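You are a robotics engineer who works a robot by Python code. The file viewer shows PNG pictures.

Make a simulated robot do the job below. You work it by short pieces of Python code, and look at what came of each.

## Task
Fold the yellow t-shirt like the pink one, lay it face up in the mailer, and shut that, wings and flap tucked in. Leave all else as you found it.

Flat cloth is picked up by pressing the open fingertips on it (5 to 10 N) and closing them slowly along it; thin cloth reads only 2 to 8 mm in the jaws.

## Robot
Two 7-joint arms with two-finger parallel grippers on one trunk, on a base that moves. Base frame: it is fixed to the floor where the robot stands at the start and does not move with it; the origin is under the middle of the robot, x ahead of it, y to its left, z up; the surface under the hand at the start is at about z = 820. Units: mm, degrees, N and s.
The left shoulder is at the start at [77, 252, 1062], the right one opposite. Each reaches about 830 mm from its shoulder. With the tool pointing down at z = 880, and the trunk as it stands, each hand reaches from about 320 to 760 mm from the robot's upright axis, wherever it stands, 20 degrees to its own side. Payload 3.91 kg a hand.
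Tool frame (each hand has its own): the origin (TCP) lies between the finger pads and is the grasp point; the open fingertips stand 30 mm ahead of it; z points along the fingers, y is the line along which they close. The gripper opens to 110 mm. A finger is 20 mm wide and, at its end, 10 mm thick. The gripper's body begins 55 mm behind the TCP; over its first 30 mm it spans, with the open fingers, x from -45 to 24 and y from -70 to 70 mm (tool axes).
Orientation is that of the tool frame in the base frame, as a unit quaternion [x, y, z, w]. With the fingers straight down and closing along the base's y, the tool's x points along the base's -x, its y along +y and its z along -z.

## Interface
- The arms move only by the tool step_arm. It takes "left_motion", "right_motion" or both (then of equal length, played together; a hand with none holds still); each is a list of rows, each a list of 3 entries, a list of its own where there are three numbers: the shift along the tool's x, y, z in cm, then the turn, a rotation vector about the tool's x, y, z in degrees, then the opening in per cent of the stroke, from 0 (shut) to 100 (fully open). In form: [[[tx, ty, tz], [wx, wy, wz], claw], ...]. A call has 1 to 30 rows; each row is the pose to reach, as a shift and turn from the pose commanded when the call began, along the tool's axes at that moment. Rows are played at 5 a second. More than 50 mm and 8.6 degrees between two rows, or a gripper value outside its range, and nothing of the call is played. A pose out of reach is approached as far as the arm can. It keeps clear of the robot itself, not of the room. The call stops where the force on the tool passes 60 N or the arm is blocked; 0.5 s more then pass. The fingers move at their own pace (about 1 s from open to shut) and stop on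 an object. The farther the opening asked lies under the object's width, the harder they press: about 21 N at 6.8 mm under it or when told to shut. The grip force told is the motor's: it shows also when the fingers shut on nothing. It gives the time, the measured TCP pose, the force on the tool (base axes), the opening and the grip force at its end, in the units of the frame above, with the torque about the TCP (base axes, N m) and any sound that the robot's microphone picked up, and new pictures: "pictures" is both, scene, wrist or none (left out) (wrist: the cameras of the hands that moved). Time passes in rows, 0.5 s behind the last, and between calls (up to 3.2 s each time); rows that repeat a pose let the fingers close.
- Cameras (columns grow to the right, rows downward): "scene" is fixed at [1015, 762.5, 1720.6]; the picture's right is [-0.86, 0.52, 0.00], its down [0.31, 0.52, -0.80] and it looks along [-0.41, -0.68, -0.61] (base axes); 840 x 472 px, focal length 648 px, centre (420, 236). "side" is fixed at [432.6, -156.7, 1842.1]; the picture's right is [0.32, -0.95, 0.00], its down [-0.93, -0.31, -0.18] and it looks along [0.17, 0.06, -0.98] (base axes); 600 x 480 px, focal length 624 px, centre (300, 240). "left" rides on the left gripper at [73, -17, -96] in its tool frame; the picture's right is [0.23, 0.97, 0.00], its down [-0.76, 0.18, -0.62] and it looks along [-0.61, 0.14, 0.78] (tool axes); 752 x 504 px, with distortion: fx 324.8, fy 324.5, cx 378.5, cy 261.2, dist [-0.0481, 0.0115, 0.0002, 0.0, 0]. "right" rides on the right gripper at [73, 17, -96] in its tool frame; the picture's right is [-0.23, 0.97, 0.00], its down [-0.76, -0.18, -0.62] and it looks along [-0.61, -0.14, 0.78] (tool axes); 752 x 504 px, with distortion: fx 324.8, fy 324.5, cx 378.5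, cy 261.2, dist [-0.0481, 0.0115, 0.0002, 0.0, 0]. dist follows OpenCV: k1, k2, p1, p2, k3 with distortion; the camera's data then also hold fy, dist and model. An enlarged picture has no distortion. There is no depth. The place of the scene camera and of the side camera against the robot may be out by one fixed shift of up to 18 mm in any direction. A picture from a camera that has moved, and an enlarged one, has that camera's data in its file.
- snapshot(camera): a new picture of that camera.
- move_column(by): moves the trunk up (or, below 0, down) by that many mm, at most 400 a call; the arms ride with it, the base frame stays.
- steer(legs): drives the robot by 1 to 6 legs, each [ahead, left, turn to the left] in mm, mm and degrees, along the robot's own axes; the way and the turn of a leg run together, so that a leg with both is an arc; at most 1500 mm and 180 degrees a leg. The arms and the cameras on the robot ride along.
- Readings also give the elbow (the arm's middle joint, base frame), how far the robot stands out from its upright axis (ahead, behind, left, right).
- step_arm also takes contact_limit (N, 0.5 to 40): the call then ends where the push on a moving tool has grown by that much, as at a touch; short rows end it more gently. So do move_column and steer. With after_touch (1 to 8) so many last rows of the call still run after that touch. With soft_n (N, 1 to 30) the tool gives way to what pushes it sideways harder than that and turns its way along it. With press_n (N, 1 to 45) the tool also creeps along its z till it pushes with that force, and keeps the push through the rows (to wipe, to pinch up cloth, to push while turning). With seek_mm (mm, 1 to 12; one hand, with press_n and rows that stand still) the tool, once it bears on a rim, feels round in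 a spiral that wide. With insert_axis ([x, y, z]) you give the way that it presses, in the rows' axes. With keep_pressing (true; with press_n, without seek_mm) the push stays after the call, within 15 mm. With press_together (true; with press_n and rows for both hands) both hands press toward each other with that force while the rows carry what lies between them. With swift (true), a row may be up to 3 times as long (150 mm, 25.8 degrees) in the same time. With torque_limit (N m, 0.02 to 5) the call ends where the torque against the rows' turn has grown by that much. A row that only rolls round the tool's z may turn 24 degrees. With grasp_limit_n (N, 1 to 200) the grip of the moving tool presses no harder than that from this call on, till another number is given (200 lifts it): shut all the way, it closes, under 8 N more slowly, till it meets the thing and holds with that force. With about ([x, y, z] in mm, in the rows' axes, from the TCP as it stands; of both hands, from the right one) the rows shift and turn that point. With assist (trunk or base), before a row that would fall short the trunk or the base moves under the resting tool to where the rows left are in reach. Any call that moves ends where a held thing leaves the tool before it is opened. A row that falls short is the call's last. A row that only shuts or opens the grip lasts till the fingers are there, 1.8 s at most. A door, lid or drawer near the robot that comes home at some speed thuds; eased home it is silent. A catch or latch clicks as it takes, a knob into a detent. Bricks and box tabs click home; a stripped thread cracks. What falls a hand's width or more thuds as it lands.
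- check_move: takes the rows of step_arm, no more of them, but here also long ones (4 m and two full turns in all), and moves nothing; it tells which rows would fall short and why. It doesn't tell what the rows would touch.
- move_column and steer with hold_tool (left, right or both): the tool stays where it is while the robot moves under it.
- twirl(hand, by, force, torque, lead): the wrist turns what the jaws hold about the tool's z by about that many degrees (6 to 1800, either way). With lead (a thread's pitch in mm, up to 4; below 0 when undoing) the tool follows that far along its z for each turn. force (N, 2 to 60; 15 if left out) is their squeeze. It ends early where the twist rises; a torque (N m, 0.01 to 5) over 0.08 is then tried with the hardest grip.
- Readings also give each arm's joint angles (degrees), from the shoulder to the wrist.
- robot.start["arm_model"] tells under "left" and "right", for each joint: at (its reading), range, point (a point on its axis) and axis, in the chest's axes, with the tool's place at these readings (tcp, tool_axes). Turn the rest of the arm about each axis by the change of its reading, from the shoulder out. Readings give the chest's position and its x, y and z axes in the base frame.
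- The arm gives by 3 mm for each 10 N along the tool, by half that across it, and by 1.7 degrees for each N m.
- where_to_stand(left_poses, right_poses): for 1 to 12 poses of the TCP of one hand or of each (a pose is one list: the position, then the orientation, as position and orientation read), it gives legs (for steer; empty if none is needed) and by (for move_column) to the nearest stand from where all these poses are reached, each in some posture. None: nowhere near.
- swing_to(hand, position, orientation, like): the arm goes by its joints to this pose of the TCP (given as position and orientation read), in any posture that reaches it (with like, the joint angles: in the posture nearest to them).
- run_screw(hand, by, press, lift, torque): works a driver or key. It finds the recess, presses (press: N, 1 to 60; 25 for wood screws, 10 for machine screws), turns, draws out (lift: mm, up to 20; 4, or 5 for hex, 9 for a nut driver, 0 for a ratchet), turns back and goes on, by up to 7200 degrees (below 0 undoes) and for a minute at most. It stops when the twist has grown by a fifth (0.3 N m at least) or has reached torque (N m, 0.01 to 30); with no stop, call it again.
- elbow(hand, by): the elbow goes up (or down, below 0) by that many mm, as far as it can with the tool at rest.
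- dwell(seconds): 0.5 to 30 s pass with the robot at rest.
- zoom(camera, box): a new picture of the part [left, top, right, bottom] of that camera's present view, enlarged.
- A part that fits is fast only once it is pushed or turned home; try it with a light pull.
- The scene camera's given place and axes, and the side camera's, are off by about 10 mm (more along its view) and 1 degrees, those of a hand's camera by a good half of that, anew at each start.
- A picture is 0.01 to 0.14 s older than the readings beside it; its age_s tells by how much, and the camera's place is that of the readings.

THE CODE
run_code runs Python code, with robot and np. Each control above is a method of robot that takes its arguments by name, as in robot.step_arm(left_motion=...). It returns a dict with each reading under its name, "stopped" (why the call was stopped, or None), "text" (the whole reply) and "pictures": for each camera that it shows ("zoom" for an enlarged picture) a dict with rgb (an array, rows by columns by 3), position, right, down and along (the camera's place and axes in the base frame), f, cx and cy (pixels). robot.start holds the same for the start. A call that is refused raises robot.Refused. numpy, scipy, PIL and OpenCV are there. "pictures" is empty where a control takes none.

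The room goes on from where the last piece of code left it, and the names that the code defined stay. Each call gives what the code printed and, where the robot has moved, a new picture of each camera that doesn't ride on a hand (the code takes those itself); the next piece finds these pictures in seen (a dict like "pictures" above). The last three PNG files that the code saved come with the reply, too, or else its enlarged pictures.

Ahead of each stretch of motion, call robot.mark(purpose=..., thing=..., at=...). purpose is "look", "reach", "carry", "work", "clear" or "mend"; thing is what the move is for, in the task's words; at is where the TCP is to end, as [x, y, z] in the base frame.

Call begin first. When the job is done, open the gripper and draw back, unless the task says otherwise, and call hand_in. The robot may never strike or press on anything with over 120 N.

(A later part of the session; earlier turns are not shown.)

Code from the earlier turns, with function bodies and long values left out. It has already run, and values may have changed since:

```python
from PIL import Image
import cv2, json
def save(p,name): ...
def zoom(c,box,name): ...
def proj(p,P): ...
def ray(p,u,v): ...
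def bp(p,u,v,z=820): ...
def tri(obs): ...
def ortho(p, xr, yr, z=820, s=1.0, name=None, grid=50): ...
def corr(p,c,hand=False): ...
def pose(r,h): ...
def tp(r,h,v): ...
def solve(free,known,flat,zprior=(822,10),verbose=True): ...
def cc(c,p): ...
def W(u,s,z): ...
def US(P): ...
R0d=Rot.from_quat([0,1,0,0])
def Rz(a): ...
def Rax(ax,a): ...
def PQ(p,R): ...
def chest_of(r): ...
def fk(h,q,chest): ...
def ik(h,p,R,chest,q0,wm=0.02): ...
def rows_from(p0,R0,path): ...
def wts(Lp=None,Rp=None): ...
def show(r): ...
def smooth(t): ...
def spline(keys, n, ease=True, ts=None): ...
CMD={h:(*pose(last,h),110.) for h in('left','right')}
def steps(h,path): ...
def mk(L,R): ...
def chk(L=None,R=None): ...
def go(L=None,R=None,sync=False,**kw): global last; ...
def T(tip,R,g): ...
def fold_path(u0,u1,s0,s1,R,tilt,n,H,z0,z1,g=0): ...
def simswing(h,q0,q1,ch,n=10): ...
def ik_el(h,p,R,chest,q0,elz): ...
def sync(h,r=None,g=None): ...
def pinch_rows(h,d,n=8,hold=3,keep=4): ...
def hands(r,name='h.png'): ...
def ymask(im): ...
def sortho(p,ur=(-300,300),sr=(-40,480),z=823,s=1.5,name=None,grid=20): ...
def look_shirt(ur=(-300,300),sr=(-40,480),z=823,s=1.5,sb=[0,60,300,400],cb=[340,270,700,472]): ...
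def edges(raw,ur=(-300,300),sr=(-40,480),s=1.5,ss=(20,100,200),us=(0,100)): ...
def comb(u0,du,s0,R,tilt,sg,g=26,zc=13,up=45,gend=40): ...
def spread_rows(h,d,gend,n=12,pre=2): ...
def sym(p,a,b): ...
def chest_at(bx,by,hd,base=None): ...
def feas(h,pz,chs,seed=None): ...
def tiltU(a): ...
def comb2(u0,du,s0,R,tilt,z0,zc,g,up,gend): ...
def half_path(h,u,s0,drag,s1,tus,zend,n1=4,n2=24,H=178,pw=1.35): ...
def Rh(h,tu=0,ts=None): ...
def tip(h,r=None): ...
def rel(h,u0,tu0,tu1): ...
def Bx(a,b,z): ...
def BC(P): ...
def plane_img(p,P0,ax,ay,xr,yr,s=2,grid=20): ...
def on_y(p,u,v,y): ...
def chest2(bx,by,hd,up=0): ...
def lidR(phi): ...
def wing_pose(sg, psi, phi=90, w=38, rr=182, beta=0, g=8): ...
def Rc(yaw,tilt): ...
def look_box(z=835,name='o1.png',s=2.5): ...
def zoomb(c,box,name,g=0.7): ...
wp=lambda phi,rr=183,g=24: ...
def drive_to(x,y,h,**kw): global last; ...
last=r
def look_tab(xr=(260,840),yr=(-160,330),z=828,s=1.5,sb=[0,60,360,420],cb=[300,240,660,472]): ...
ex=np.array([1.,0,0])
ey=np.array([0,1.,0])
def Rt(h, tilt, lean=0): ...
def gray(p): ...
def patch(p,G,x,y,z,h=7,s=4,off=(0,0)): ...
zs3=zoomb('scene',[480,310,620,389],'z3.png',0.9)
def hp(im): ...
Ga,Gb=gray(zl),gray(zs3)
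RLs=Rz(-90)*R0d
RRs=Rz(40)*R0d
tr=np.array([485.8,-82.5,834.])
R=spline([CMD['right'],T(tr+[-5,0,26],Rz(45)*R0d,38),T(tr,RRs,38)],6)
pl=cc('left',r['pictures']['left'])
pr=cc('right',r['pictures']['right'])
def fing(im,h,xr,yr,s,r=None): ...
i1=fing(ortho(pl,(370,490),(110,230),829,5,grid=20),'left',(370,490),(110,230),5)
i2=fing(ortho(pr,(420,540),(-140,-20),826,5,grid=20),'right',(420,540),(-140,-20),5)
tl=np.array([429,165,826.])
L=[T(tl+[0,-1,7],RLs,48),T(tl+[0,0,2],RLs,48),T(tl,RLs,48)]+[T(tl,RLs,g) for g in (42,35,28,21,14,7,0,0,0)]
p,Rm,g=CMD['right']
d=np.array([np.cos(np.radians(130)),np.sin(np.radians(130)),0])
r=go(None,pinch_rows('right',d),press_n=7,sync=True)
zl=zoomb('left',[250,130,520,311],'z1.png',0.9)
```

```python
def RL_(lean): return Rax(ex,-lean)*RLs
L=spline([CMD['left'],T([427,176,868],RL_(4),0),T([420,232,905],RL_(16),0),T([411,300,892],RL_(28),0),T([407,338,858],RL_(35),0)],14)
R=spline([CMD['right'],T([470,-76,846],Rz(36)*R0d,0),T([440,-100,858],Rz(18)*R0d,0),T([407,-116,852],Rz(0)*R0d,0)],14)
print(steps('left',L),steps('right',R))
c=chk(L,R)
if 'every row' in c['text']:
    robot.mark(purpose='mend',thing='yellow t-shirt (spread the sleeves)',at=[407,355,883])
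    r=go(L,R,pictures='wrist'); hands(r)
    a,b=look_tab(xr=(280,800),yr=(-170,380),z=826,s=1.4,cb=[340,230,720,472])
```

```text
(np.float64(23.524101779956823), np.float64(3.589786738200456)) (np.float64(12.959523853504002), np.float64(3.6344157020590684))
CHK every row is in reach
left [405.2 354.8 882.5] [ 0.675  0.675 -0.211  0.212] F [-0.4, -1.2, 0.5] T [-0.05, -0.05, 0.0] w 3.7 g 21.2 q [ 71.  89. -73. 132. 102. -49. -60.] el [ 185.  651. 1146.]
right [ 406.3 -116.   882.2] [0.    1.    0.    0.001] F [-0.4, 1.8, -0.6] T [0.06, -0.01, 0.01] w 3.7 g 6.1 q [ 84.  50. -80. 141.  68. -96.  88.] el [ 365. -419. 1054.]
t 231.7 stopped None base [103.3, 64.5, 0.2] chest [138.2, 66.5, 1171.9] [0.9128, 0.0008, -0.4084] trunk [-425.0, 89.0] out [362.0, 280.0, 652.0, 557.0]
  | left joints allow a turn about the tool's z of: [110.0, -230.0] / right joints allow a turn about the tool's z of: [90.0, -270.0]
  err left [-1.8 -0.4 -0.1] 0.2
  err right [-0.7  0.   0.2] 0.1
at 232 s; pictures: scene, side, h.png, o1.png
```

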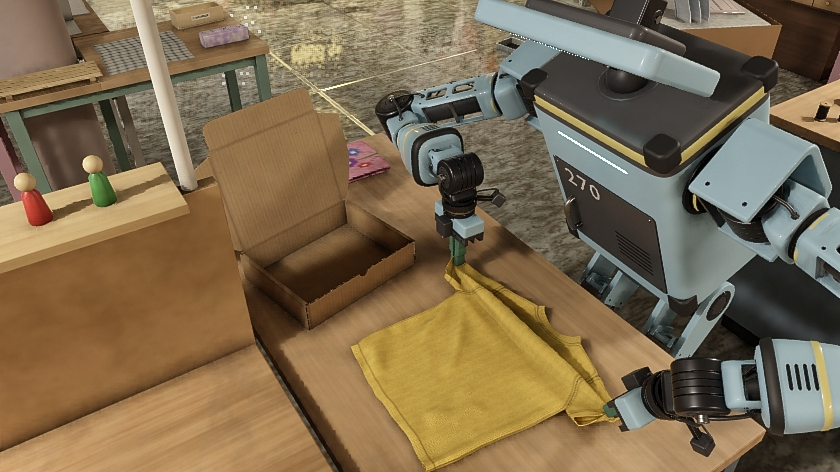

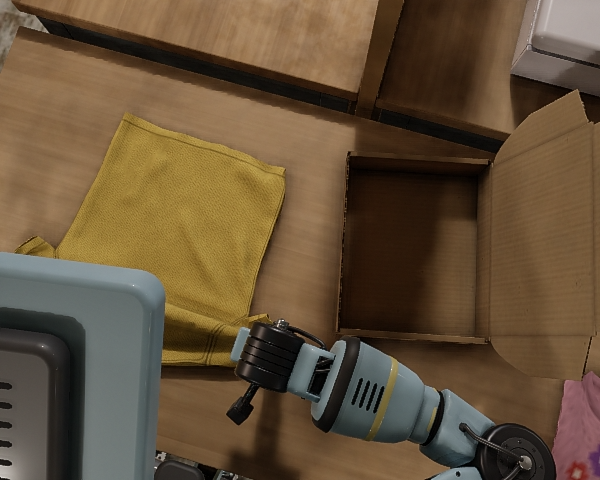

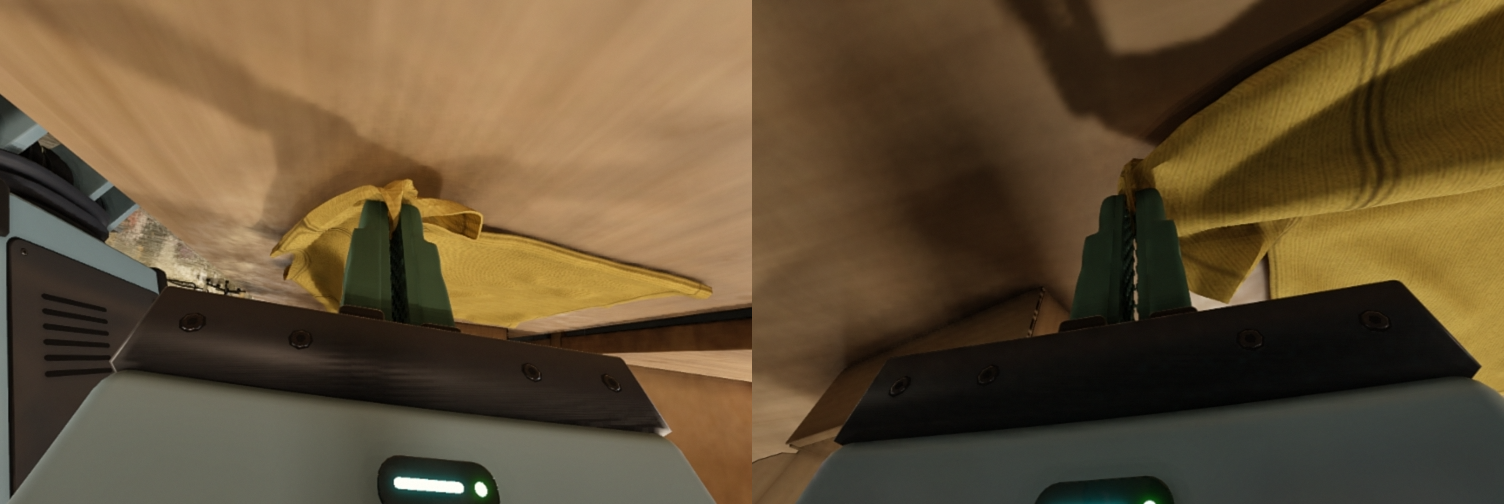

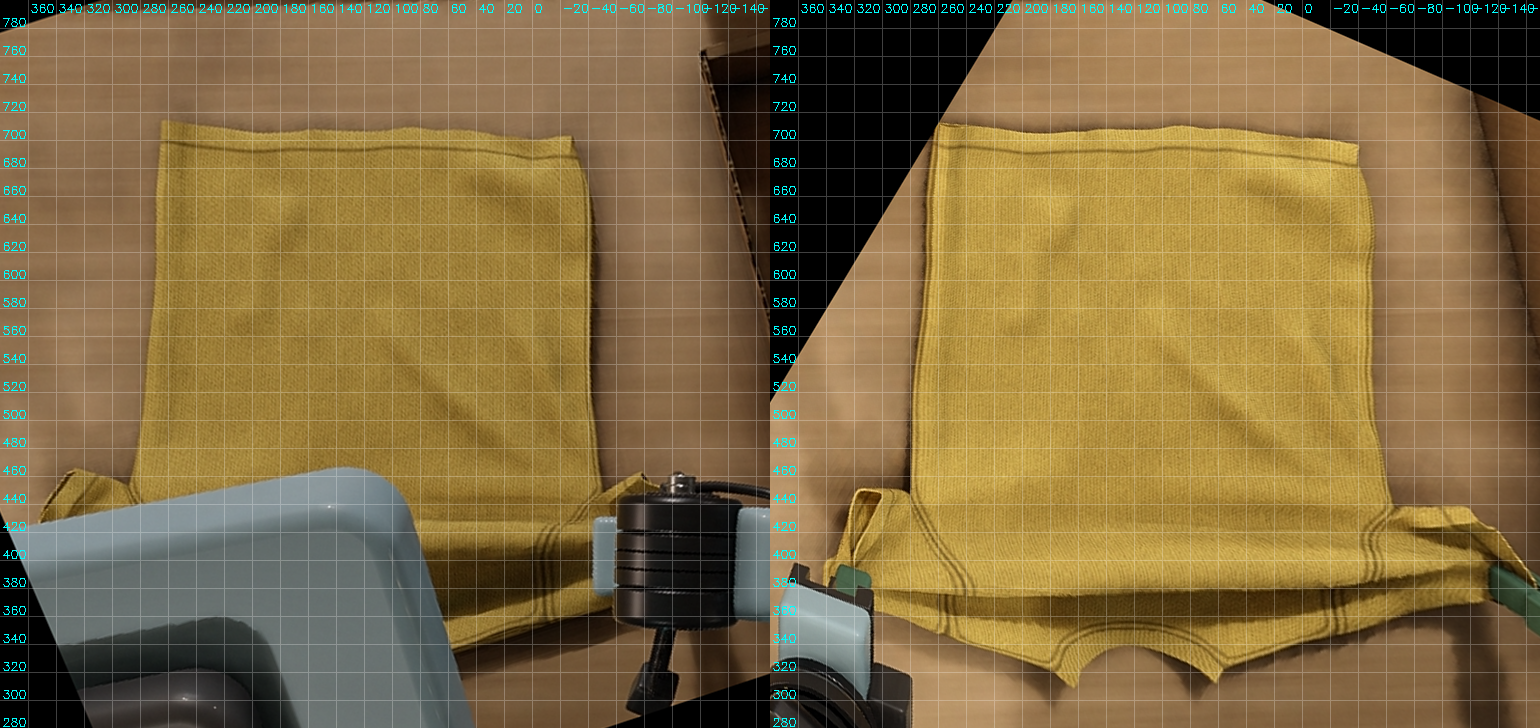

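```python
zs=zoomb('scene',[430,245,650,430],'z1.png',0.9)
za=zoomb('side',[140,270,290,390],'z2.png',0.9)
pr=cc('right',robot.snapshot(camera='right')['pictures']['right']); pl=cc('left',robot.snapshot(camera='left')['pictures']['left'])
zl=zoomb('left',[230,160,530,361],'z3.png',0.9)
```

```text
at 232 s; pictures: z1.png, z2.png, z3.png
```

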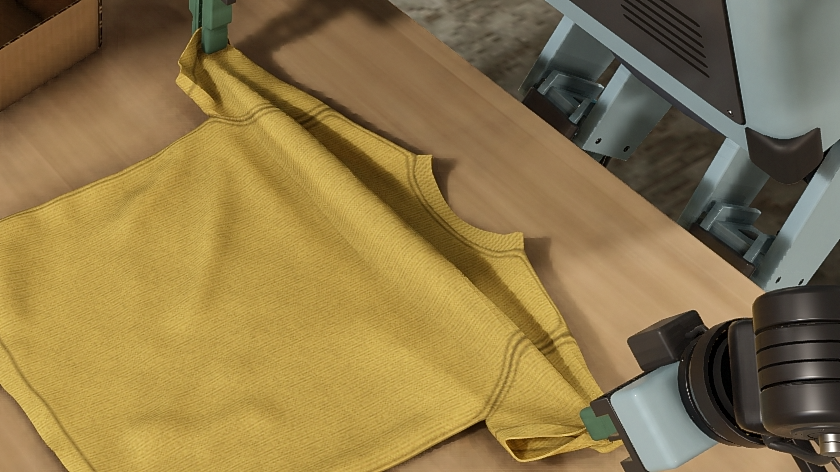

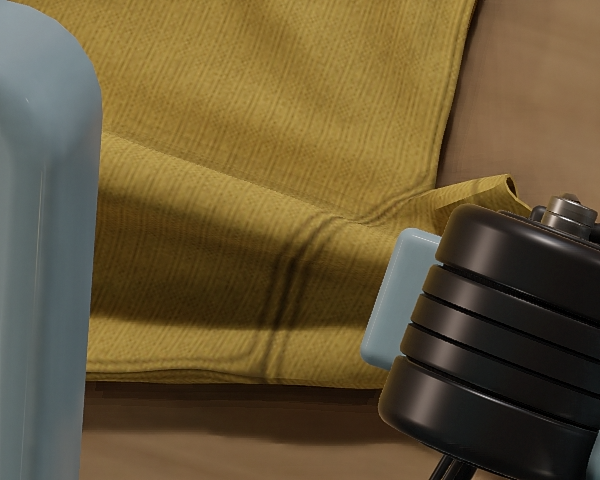

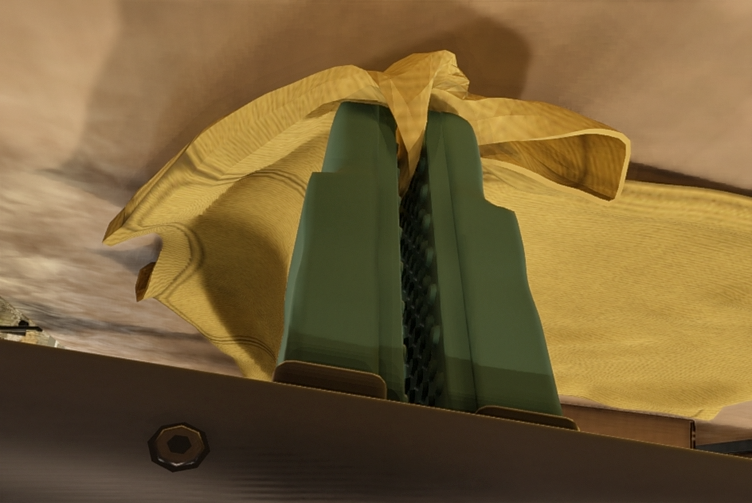

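```python
for nm,o in dict(lneck=[(zl,104,244),(zs,522,233)],rneck=[(zl,137,301),(zs,431,155)],lcuff=[(zl,612,199),(zs,520,461)]).items():
    X,e=tri(o); print(nm,X.round(1),np.round(e,1))
for nm,o in dict(rshoulder=[(za,272,383),(zs,327,108)],rarmpit=[(za,437,187),(zs,212,120)],crest=[(za,330,215),(zs,262,108)]).items():
    X,e=tri(o); print(nm,X.round(1),np.round(e,1))
print(bp(zs,485,418,824),bp(zs,565,335,840))
```

```text
lneck [326.1 177.7 845.8] [1. 1.]
rneck [328.3  77.3 844.4] [0.8 0.8]
lcuff [460.  325.5 850.2] [5.4 5.4]
rshoulder [356.2 -16.7 835.1] [0.3 0.3]
rarmpit [447.1 -52.4 837. ] [2. 2.]
crest [423.1 -19.3 863.8] [2.1 2.1]
[445.19308074 279.12573206 824.        ] [361.11218697 262.26898064 840.        ]
at 232 s; pictures: none, as the robot has not moved
```

```python
RR1=Rax(ey,10)*R0d
print(RR1.apply([0,0,1]))
L=spline([CMD['left'],T([380,339,848],RL_(35),0),T([356,339,836],RL_(35),0)],7)
R=spline([CMD['right'],T([380,-116,844],Rax(ey,5)*R0d,0),T([356,-114,832],RR1,0)],7)
print(steps('left',L),steps('right',R))
c=chk(L,R)
if 'every row' in c['text']:
    robot.mark(purpose='mend',thing='yellow t-shirt (lay the chest flat)',at=[356,356,861])
    r=go(L,R,pictures='wrist'); hands(r)
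    a,b=look_tab(xr=(230,760),yr=(-170,380),z=826,s=1.4,cb=[340,230,720,472])
```

```text
[-0.17364818  0.         -0.98480775]
(np.float64(9.858526271584154), np.float64(0.0)) (np.float64(8.855890256809728), np.float64(1.7784256559766762))
CHK every row is in reach
left [355.4 357.  860.1] [ 0.676  0.674 -0.21   0.211] F [0.3, -1.6, 0.4] T [-0.04, -0.02, -0.02] w 3.7 g 20.8 q [ 65.  95. -78. 138.  97. -41. -62.] el [ 164.  655. 1167.]
right [ 360.3 -114.5  860.7] [ 0.002  0.996  0.001 -0.091] F [0.0, 1.7, -0.4] T [0.06, -0.01, 0.03] w 3.7 g 6.7 q [ 80.  50. -81. 141.  73. -96.  89.] el [ 355. -419. 1034.]
t 233.7 stopped None base [103.3, 64.5, 0.2] chest [138.3, 66.5, 1171.9] [0.9128, 0.0008, -0.4085] trunk [-425.0, 89.0] out [355.0, 280.0, 655.0, 555.0]
  | left joints allow a turn about the tool's z of: [110.0, -230.0] / right joints allow a turn about the tool's z of: [90.0, -260.0]
  err left [-0.6  0.8 -0.5] 0.4
  err right [-0.9 -0.5 -0.8] 0.5
at 234 s; pictures: scene, side, h.png, o1.png
```

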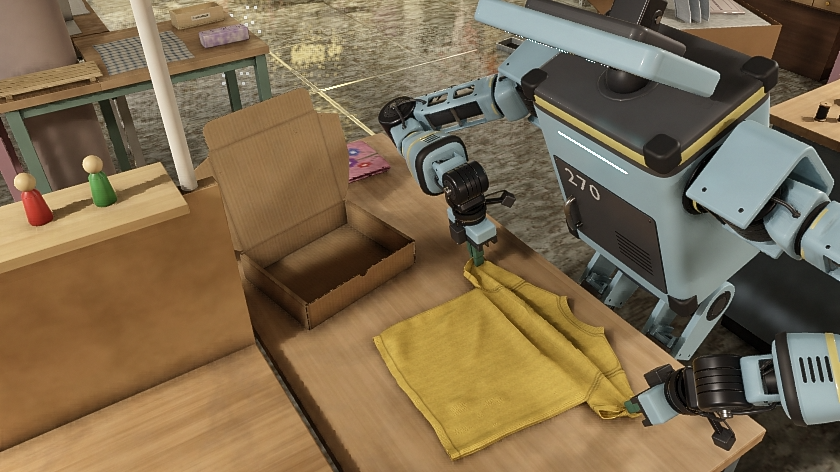

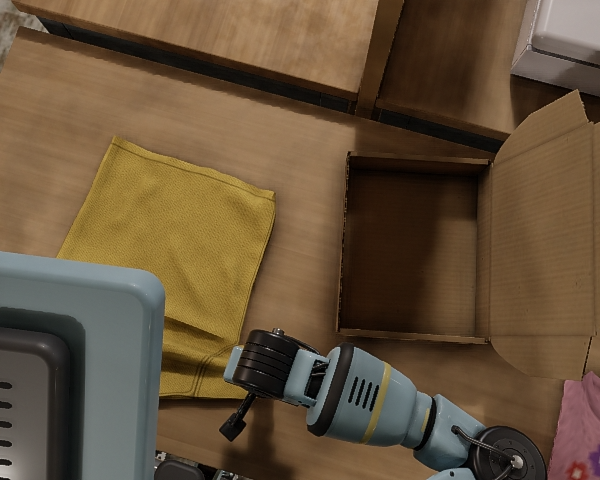

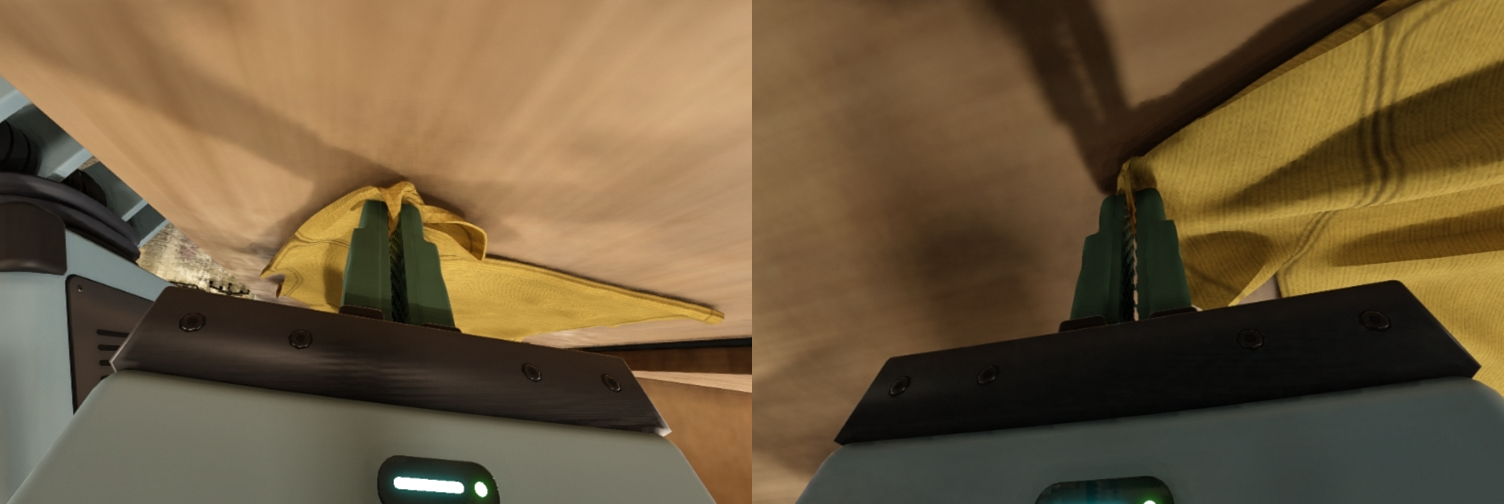

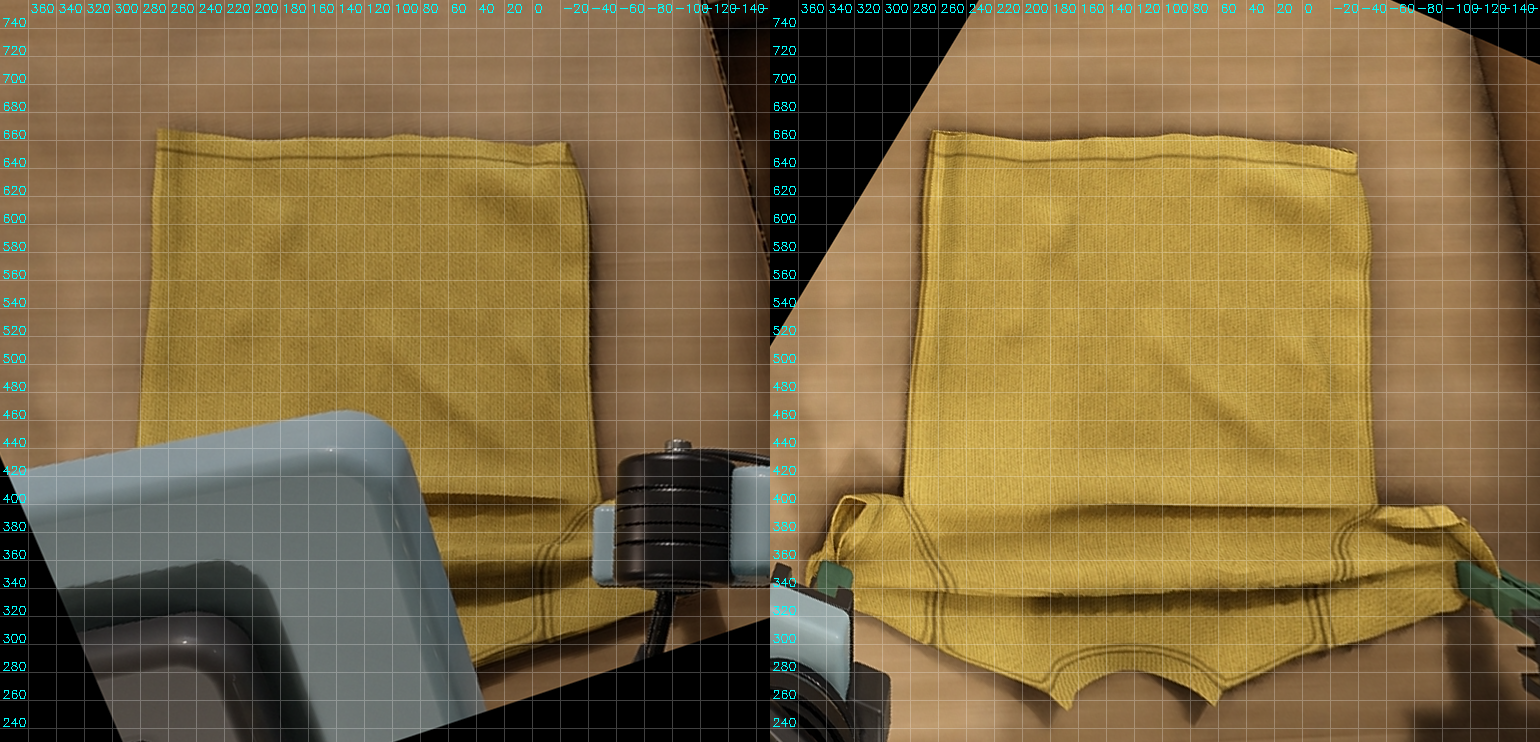

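```python
L=spline([CMD['left'],T([352,331,834],RL_(33),0)],4)
R=spline([CMD['right'],T([352,-104,830],RR1,0)],4)
robot.mark(purpose='mend',thing='yellow t-shirt (lay the chest flat)',at=[352,347,859])
r=go(L,R,pictures='none')
a,b=look_tab(xr=(200,730),yr=(-170,380),z=826,s=1.4,cb=[340,230,720,472])
zs=zoomb('scene',[440,245,660,430],'z1.png',0.9)
```

```text
left [352.5 347.2 859.4] [ 0.678  0.678 -0.201  0.198] F [0.3, -0.6, 0.7] T [-0.02, -0.05, 0.0] w 3.7 g 21.0 q [ 65.  93. -77. 140.  91. -42. -55.] el [ 168.  653. 1162.]
right [ 356.6 -102.7  861.4] [ 0.002  0.996  0.    -0.091] F [0.0, -0.4, -0.3] T [-0.03, 0.0, -0.01] w 3.5 g 5.9 q [ 80.  48. -82. 141.  72. -96.  91.] el [ 365. -410. 1028.]
t 234.9 stopped None base [103.3, 64.5, 0.2] chest [138.2, 66.6, 1171.9] [0.9128, 0.0008, -0.4085] trunk [-425.0, 89.0] out [355.0, 280.0, 654.0, 545.0]
  | left joints allow a turn about the tool's z of: [110.0, -220.0] / right joints allow a turn about the tool's z of: [90.0, -270.0]
  err left [ 0.5 -0.1  0.2] 0.3
  err right [-0.6  1.3  1.9] 0.5
at 235 s; pictures: scene, side, o1.png, z1.png
```

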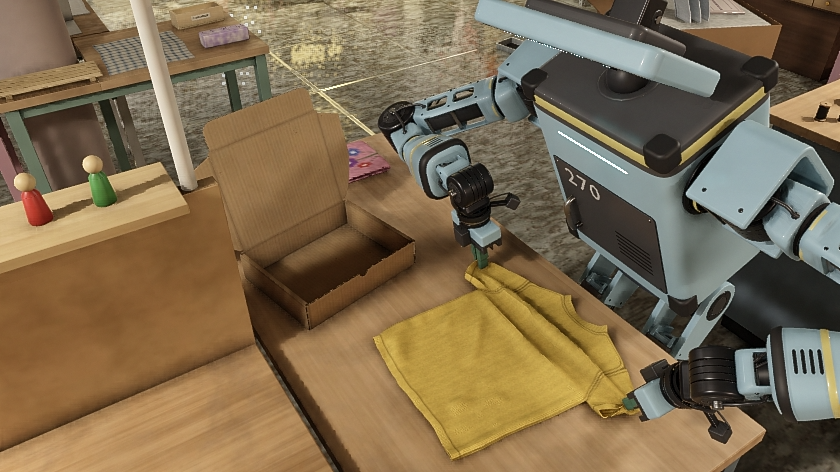

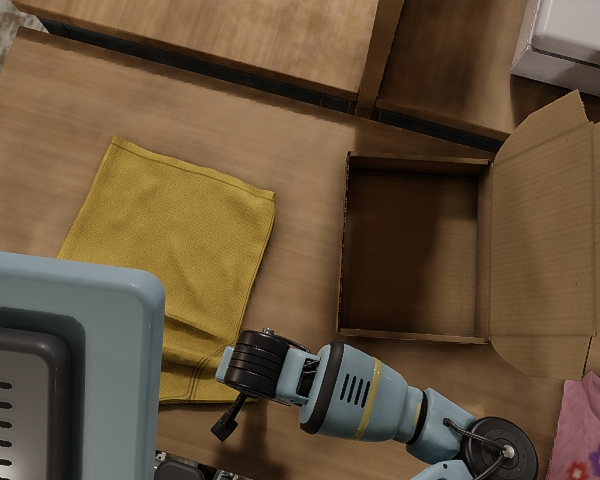

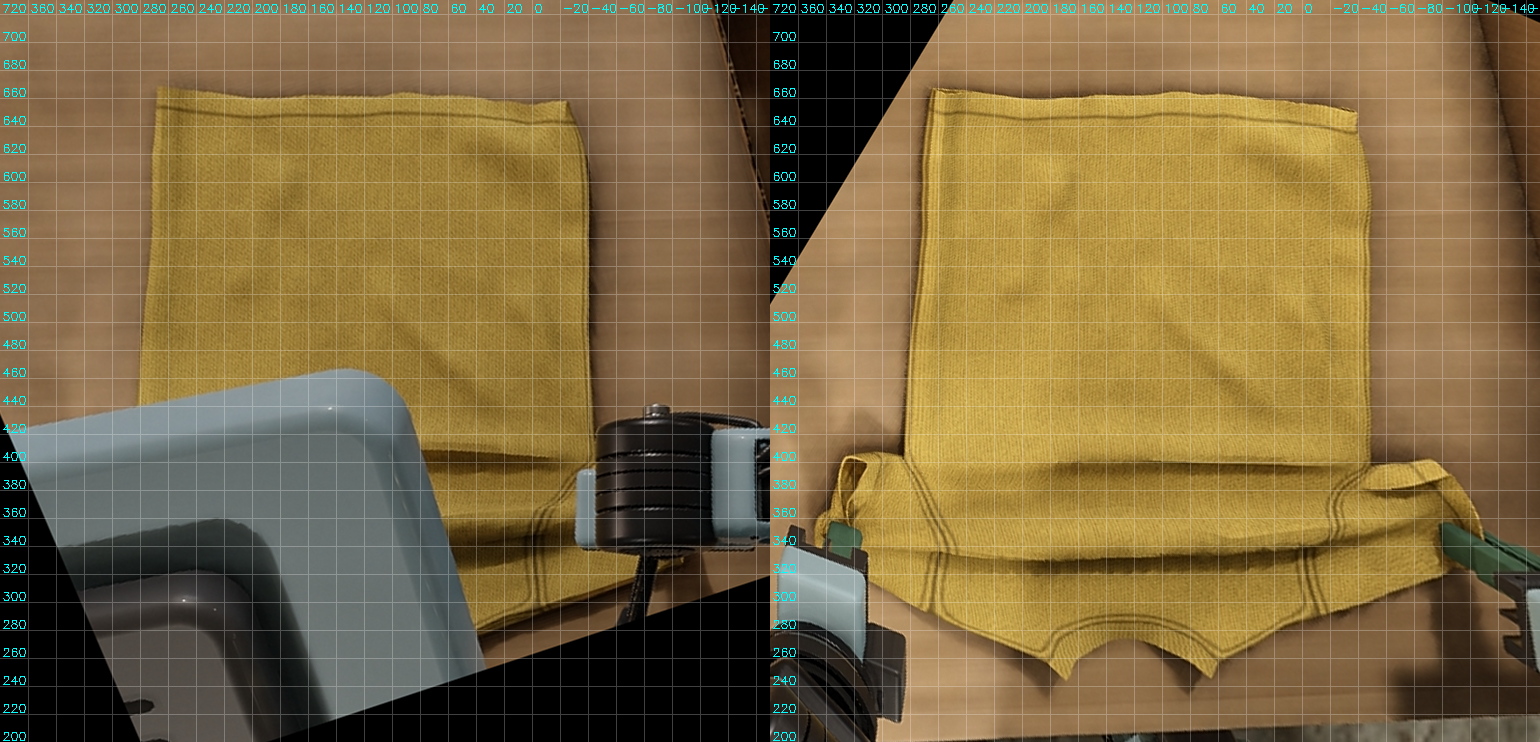

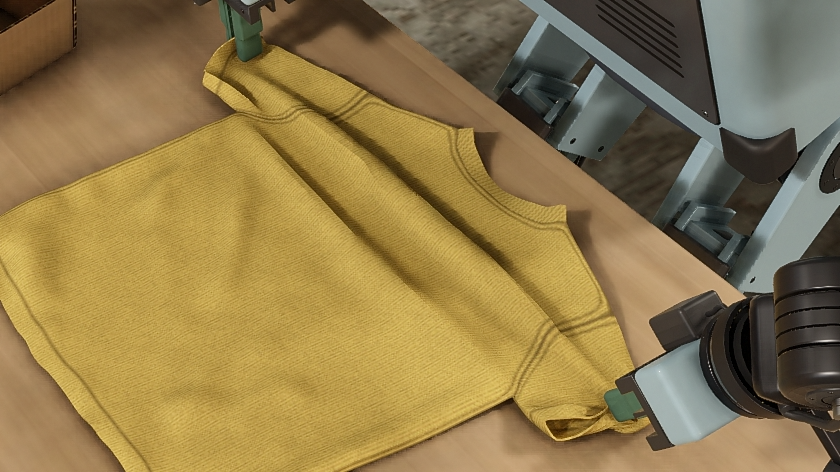

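```python
s1=zoomb('scene',[340,310,480,389],'z1.png',0.9)
s2=zoomb('scene',[390,393,530,472],'z2.png',0.9)
a1=cc('side',robot.zoom(camera='side',box=[200,160,300,240])['pictures']['zoom']); a2=cc('side',robot.zoom(camera='side',box=[70,115,170,195])['pictures']['zoom'])
Image.fromarray(np.hstack([ortho(a2,(590,690),(220,320),824,4,grid=20),ortho(s2,(590,690),(220,320),824,4,grid=20),ortho(a1,(590,690),(-60,40),824,4,grid=20),ortho(s1,(590,690),(-60,40),824,4,grid=20)])).save('o1.png')
```

```text
at 235 s; pictures: z1.png, z2.png, o1.png
```

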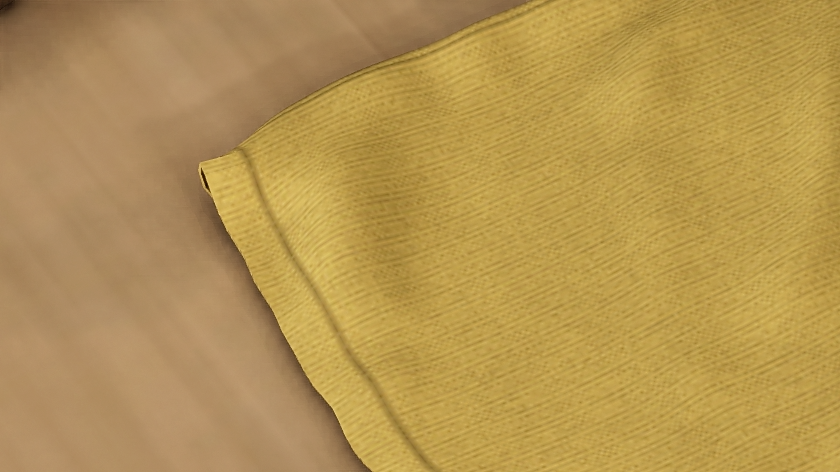

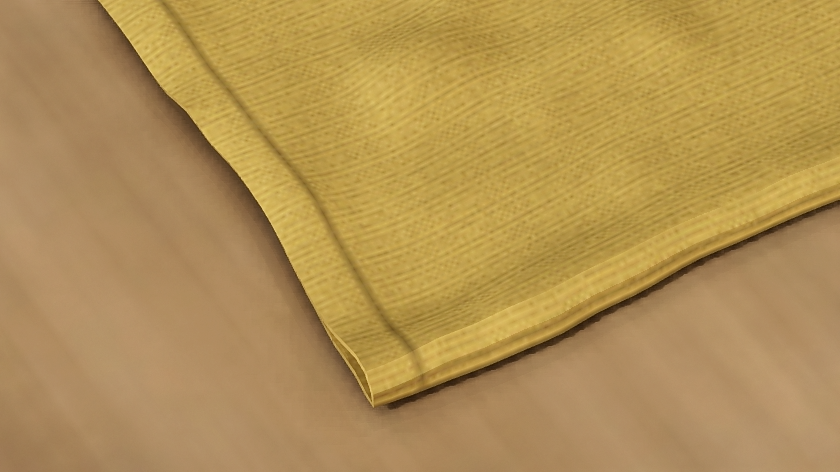

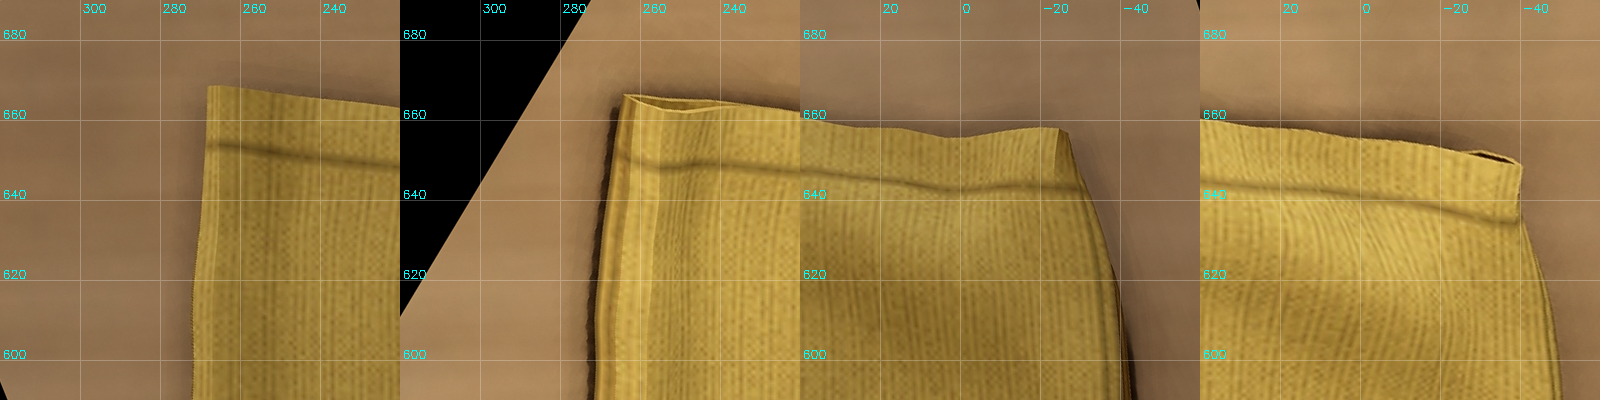

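```python
pL,RL0,_=CMD['left']; pR,RR0,_=CMD['right']
tL=pL+RL0.apply([0,0,30]); tR=pR+RR0.apply([0,0,30])
Lo=[T(tL+[0,2*i,0],RL0,g) for i,g in enumerate((10,20,30,36))]
Ro=[T(tR+[0,-g/2+2,0],RR0,g) for g in (10,20,30,38)]
hl=np.array([652,255,834.]); hr=np.array([641,-20,842.])
L=Lo+spline([Lo[-1],T(tL+[6,18,34],Rax(ex,-28)*Rz(-84)*R0d,36),T([470,320,895],Rax(ex,-14)*Rz(-50)*R0d,36),T([615,265,875],Rz(-10)*R0d,36),T(hl,R0d,36)],17)
R=Ro+spline([Ro[-1],T(tR+[6,-17,36],RR1,38),T([480,-90,895],Rax(ey,5)*R0d,38),T([612,-30,880],R0d,38),T(hr,R0d,38)],17)
print(steps('left',L),steps('right',R))
c=chk(L,R)
if 'every row' in c['text']:
    robot.mark(purpose='reach',thing='yellow t-shirt (hem corners)',at=[652,255,864])
    r=go(L,R,pictures='wrist')
    pl=cc('left',r['pictures']['left']); pr=cc('right',r['pictures']['right'])
    i1=fing(ortho(pl,(590,710),(190,310),824,5,grid=20),'left',(590,710),(190,310),5); i2=fing(ortho(pr,(580,700),(-80,40),826,5,grid=20),'right',(580,700),(-80,40),5)
    Image.fromarray(np.hstack([i1,i2])).save('o2.png')
    a,b=look_tab(xr=(200,730),yr=(-170,400),z=826,s=1.3,cb=[340,230,720,472])
```

```text
(np.float64(27.121532169444674), np.float64(7.111534880509267)) (np.float64(30.694078860444698), np.float64(1.0151267749262045))
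CHK every row is in reach
left [650.3 255.1 862.7] [-0.001  1.     0.003 -0.004] F [-0.7, 0.2, 0.2] T [0.02, -0.01, -0.01] w 36.0 g 0.0 q [ 90.  32. -72.  85.  70. -93.  50.] el [ 435.  469. 1052.]
right [641.2 -20.8 872.6] [ 0.002  1.     0.    -0.001] F [0.1, -0.9, 0.9] T [0.0, -0.02, 0.01] w 38.5 g 0.1 q [ 94.  20. -78.  83.  71. -92.  60.] el [ 461. -273. 1061.]
t 239.6 stopped None base [103.3, 64.5, 0.2] chest [138.2, 66.5, 1172.0] [0.9128, 0.0008, -0.4083] trunk [-425.0, 89.0] out [604.0, 280.0, 479.0, 413.0]
  | left joints allow a turn about the tool's z of: [220.0, -140.0] / right joints allow a turn about the tool's z of: [130.0, -230.0]
  err left [-1.7  0.1 -1.3] 0.6
  err right [ 0.2 -0.8  0.6] 0.3
at 240 s; pictures: scene, side, o2.png, o1.png
```

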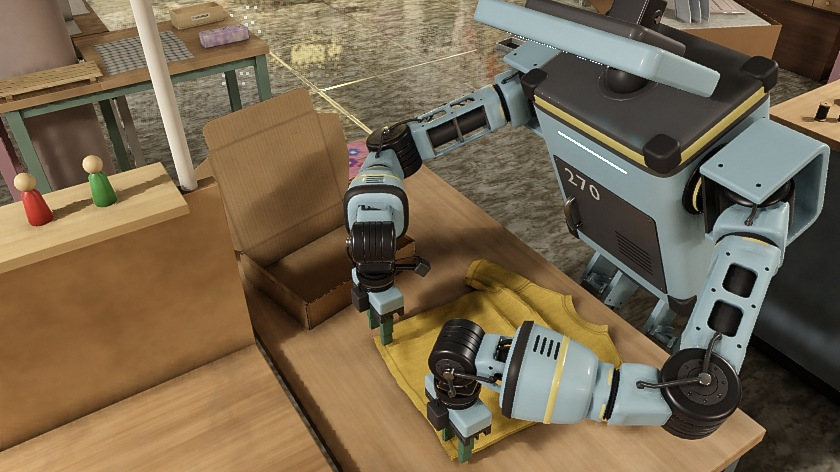

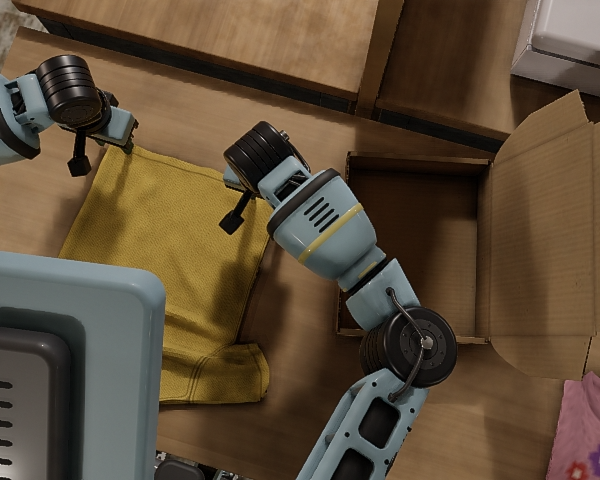

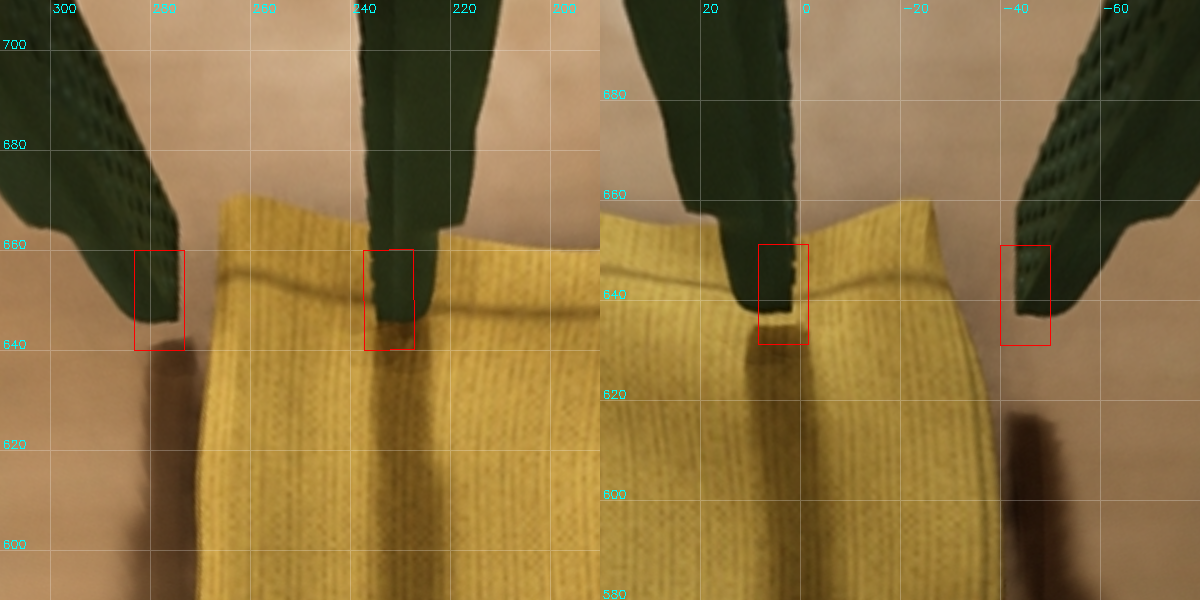

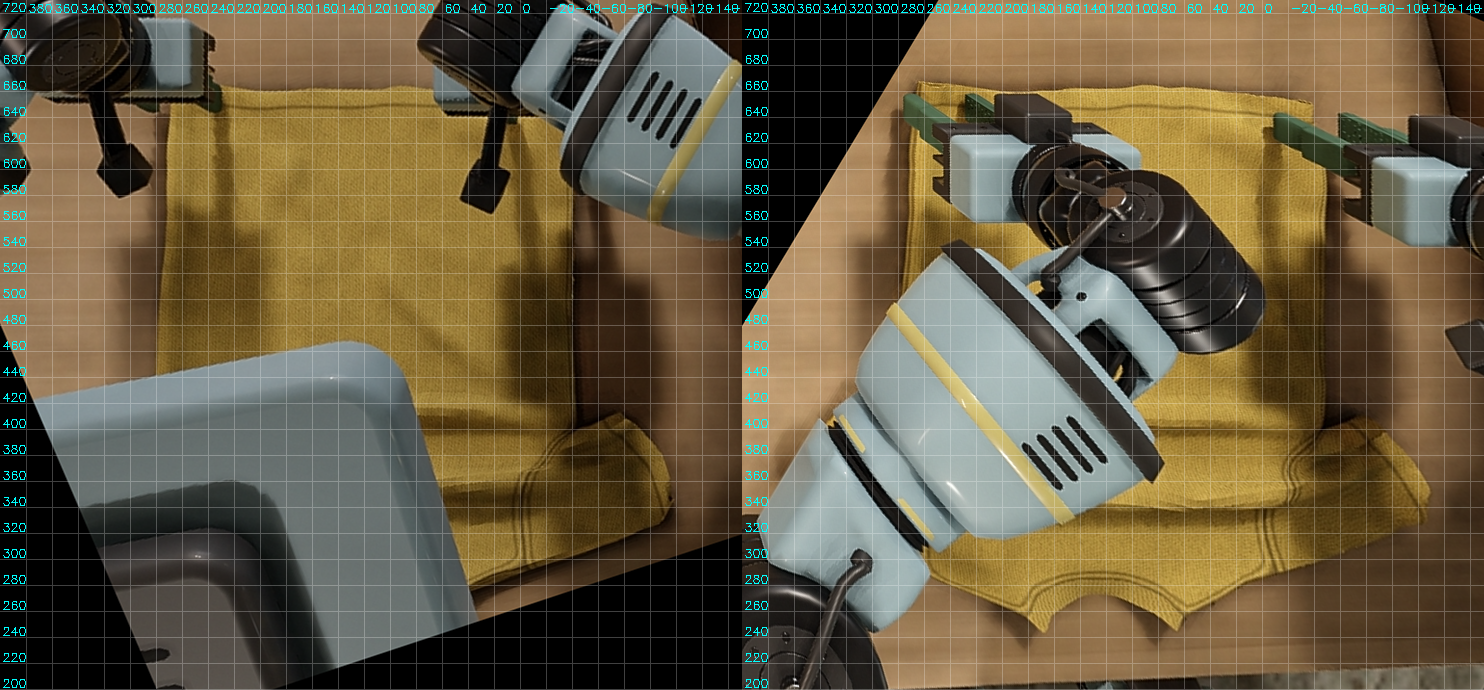

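```python
robot.mark(purpose='reach',thing='yellow t-shirt (hem corners)',at=[652,239,852])
p,Rm,g=CMD['left']; q,Rq,gq=CMD['right']
L=[(p+[1,0,-1*min(i,3)],Rm,g) for i in range(1,8)]; R=[(q+[0,1,-4*min(i,3)],Rq,gq) for i in range(1,8)]
r=go(L,R,press_n=7,sync=True); sync('left'); sync('right')
r=go(pinch_rows('left',-ey),pinch_rows('right',ey),press_n=7,sync=True); sync('left'); sync('right')
zl=zoomb('left',[250,130,520,311],'z1.png',0.9); zr=zoomb('right',[250,130,520,311],'z2.png',0.9)
```

```text
left [651.  255.2 852.9] [ 0.     1.     0.    -0.001] F [0.1, 1.4, 8.0] T [-0.15, -0.03, -0.01] w 35.6 g 0.1 q [ 89.  32. -73.  84.  69. -91.  49.] el [ 432.  468. 1044.]
right [639.8 -19.  854. ] [ 0.003  1.     0.003 -0.001] F [0.6, -1.3, 5.8] T [0.14, 0.03, 0.01] w 38.2 g 0.2 q [ 92.  20. -78.  81.  70. -90.  60.] el [ 460. -272. 1052.]
t 241.2 stopped None base [103.3, 64.5, 0.2] chest [137.6, 67.1, 1171.0] [0.9133, 0.0009, -0.4074] trunk [-425.0, 89.0] out [604.0, 281.0, 478.0, 411.0]
  | left joints allow a turn about the tool's z of: [220.0, -140.0] / right joints allow a turn about the tool's z of: [130.0, -230.0]
  err left [-2.   0.2 -8.1] 0.1
  err right [-1.2  0.  -6. ] 0.5
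left [651.8 238.8 852.7] [-0.001  1.    -0.001  0.002] F [0.2, 1.1, 7.5] T [0.0, -0.01, -0.02] w 4.5 g 4.2 q [ 89.  30. -73.  84.  68. -92.  51.] el [ 436.  459. 1043.]
right [640.8  -1.6 852.8] [0.002 1.    0.003 0.   ] F [0.4, -1.0, 7.3] T [0.02, 0.07, 0.02] w 3.1 g 5.5 q [ 92.  17. -78.  80.  69. -91.  60.] el [ 461. -255. 1046.]
t 248.4 stopped None base [103.3, 64.5, 0.2] chest [137.7, 67.1, 1171.0] [0.9132, 0.0008, -0.4075] trunk [-425.0, 89.0] out [603.0, 281.0, 468.0, 396.0]
  | left joints allow a turn about the tool's z of: [220.0, -140.0] / right joints allow a turn about the tool's z of: [130.0, -230.0]
  err left [ 0.8 -0.4  2.2] 0.4
  err right [1.  0.4 0.5] 0.2
at 248 s; pictures: scene, side, z1.png, z2.png
```

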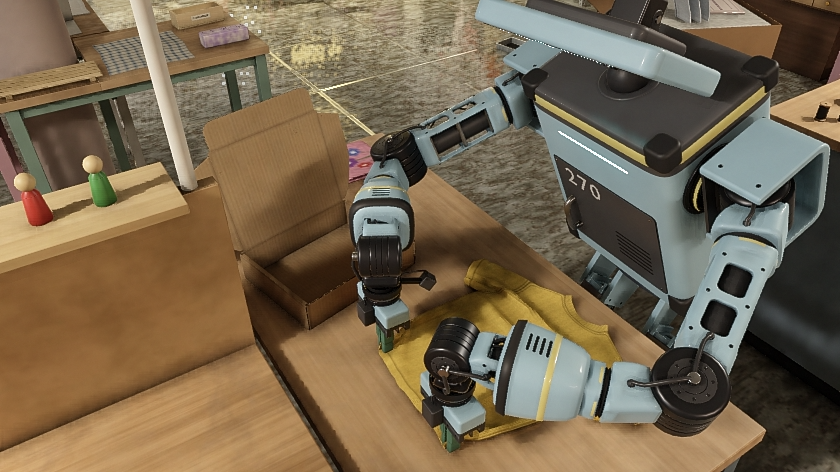

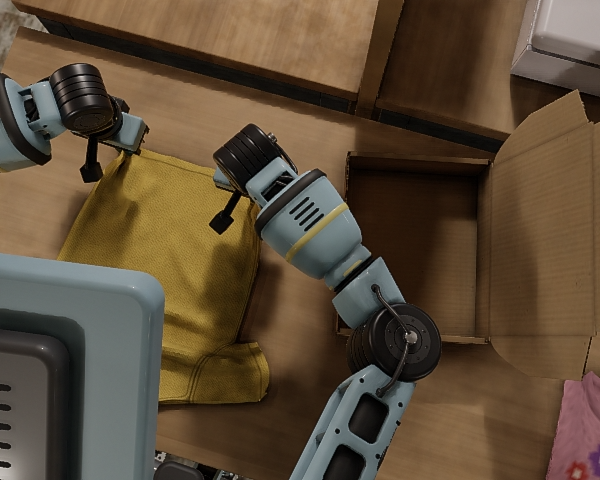

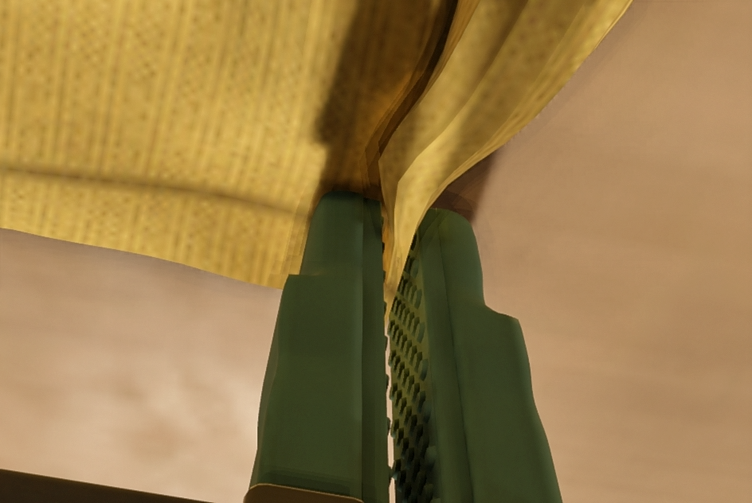

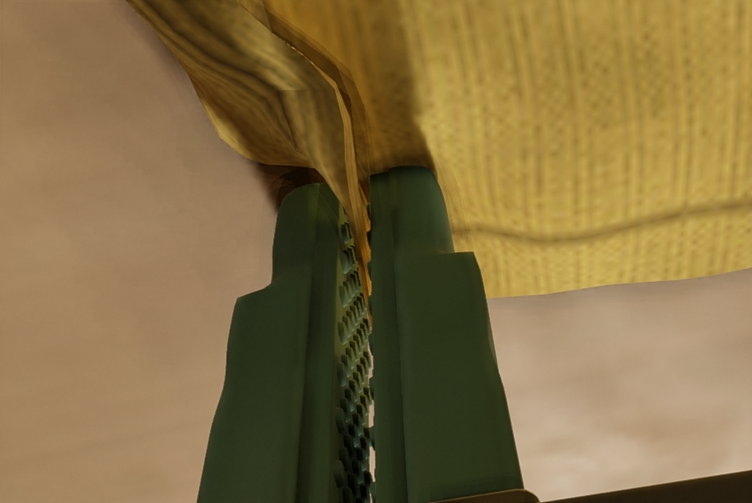

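```python
Rt5=Rax(ey,-6)*R0d
L=spline([CMD['left'],T([662,241,834],R0d,0),T([700,243,838],Rax(ey,-4)*R0d,0),T([724,243,834],Rt5,0)],9)
R=spline([CMD['right'],T([652,-4,834],R0d,0),T([692,-7,838],Rax(ey,-4)*R0d,0),T([717,-7,834],Rt5,0)],9)
c=chk(L,R)
if 'every row' in c['text']:
    robot.mark(purpose='mend',thing='yellow t-shirt (draw it flat by the hem)',at=[721,243,864])
    r=go(L,R,pictures='wrist'); hands(r)
    a,b=look_tab(xr=(230,770),yr=(-170,400),z=826,s=1.3,cb=[320,230,700,472])
```

```text
CHK every row is in reach
left [721.9 243.  862.3] [0.002 0.999 0.002 0.048] F [-0.3, -0.2, 0.0] T [0.0, 0.02, 0.02] w 4.2 g 3.6 q [ 93.  23. -72.  68.  65. -87.  42.] el [ 453.  425. 1058.]
right [712.4  -6.9 862.7] [ 0.     0.999 -0.002  0.052] F [0.3, -0.8, -0.2] T [-0.01, 0.03, 0.0] w 2.9 g 5.0 q [ 96.  12. -77.  63.  65. -86.  50.] el [ 476. -222. 1065.]
t 250.6 stopped None base [103.3, 64.5, 0.2] chest [139.2, 66.3, 1171.4] [0.9128, 0.0008, -0.4084] trunk [-425.0, 89.0] out [661.0, 280.0, 436.0, 366.0]
  | left joints allow a turn about the tool's z of: [210.0, -170.0] / right joints allow a turn about the tool's z of: [160.0, -220.0]
  err left [ 1.   0.  -1.5] 0.6
  err right [-1.5  0.1 -1.1] 0.2
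at 251 s; pictures: scene, side, h.png, o1.png
```

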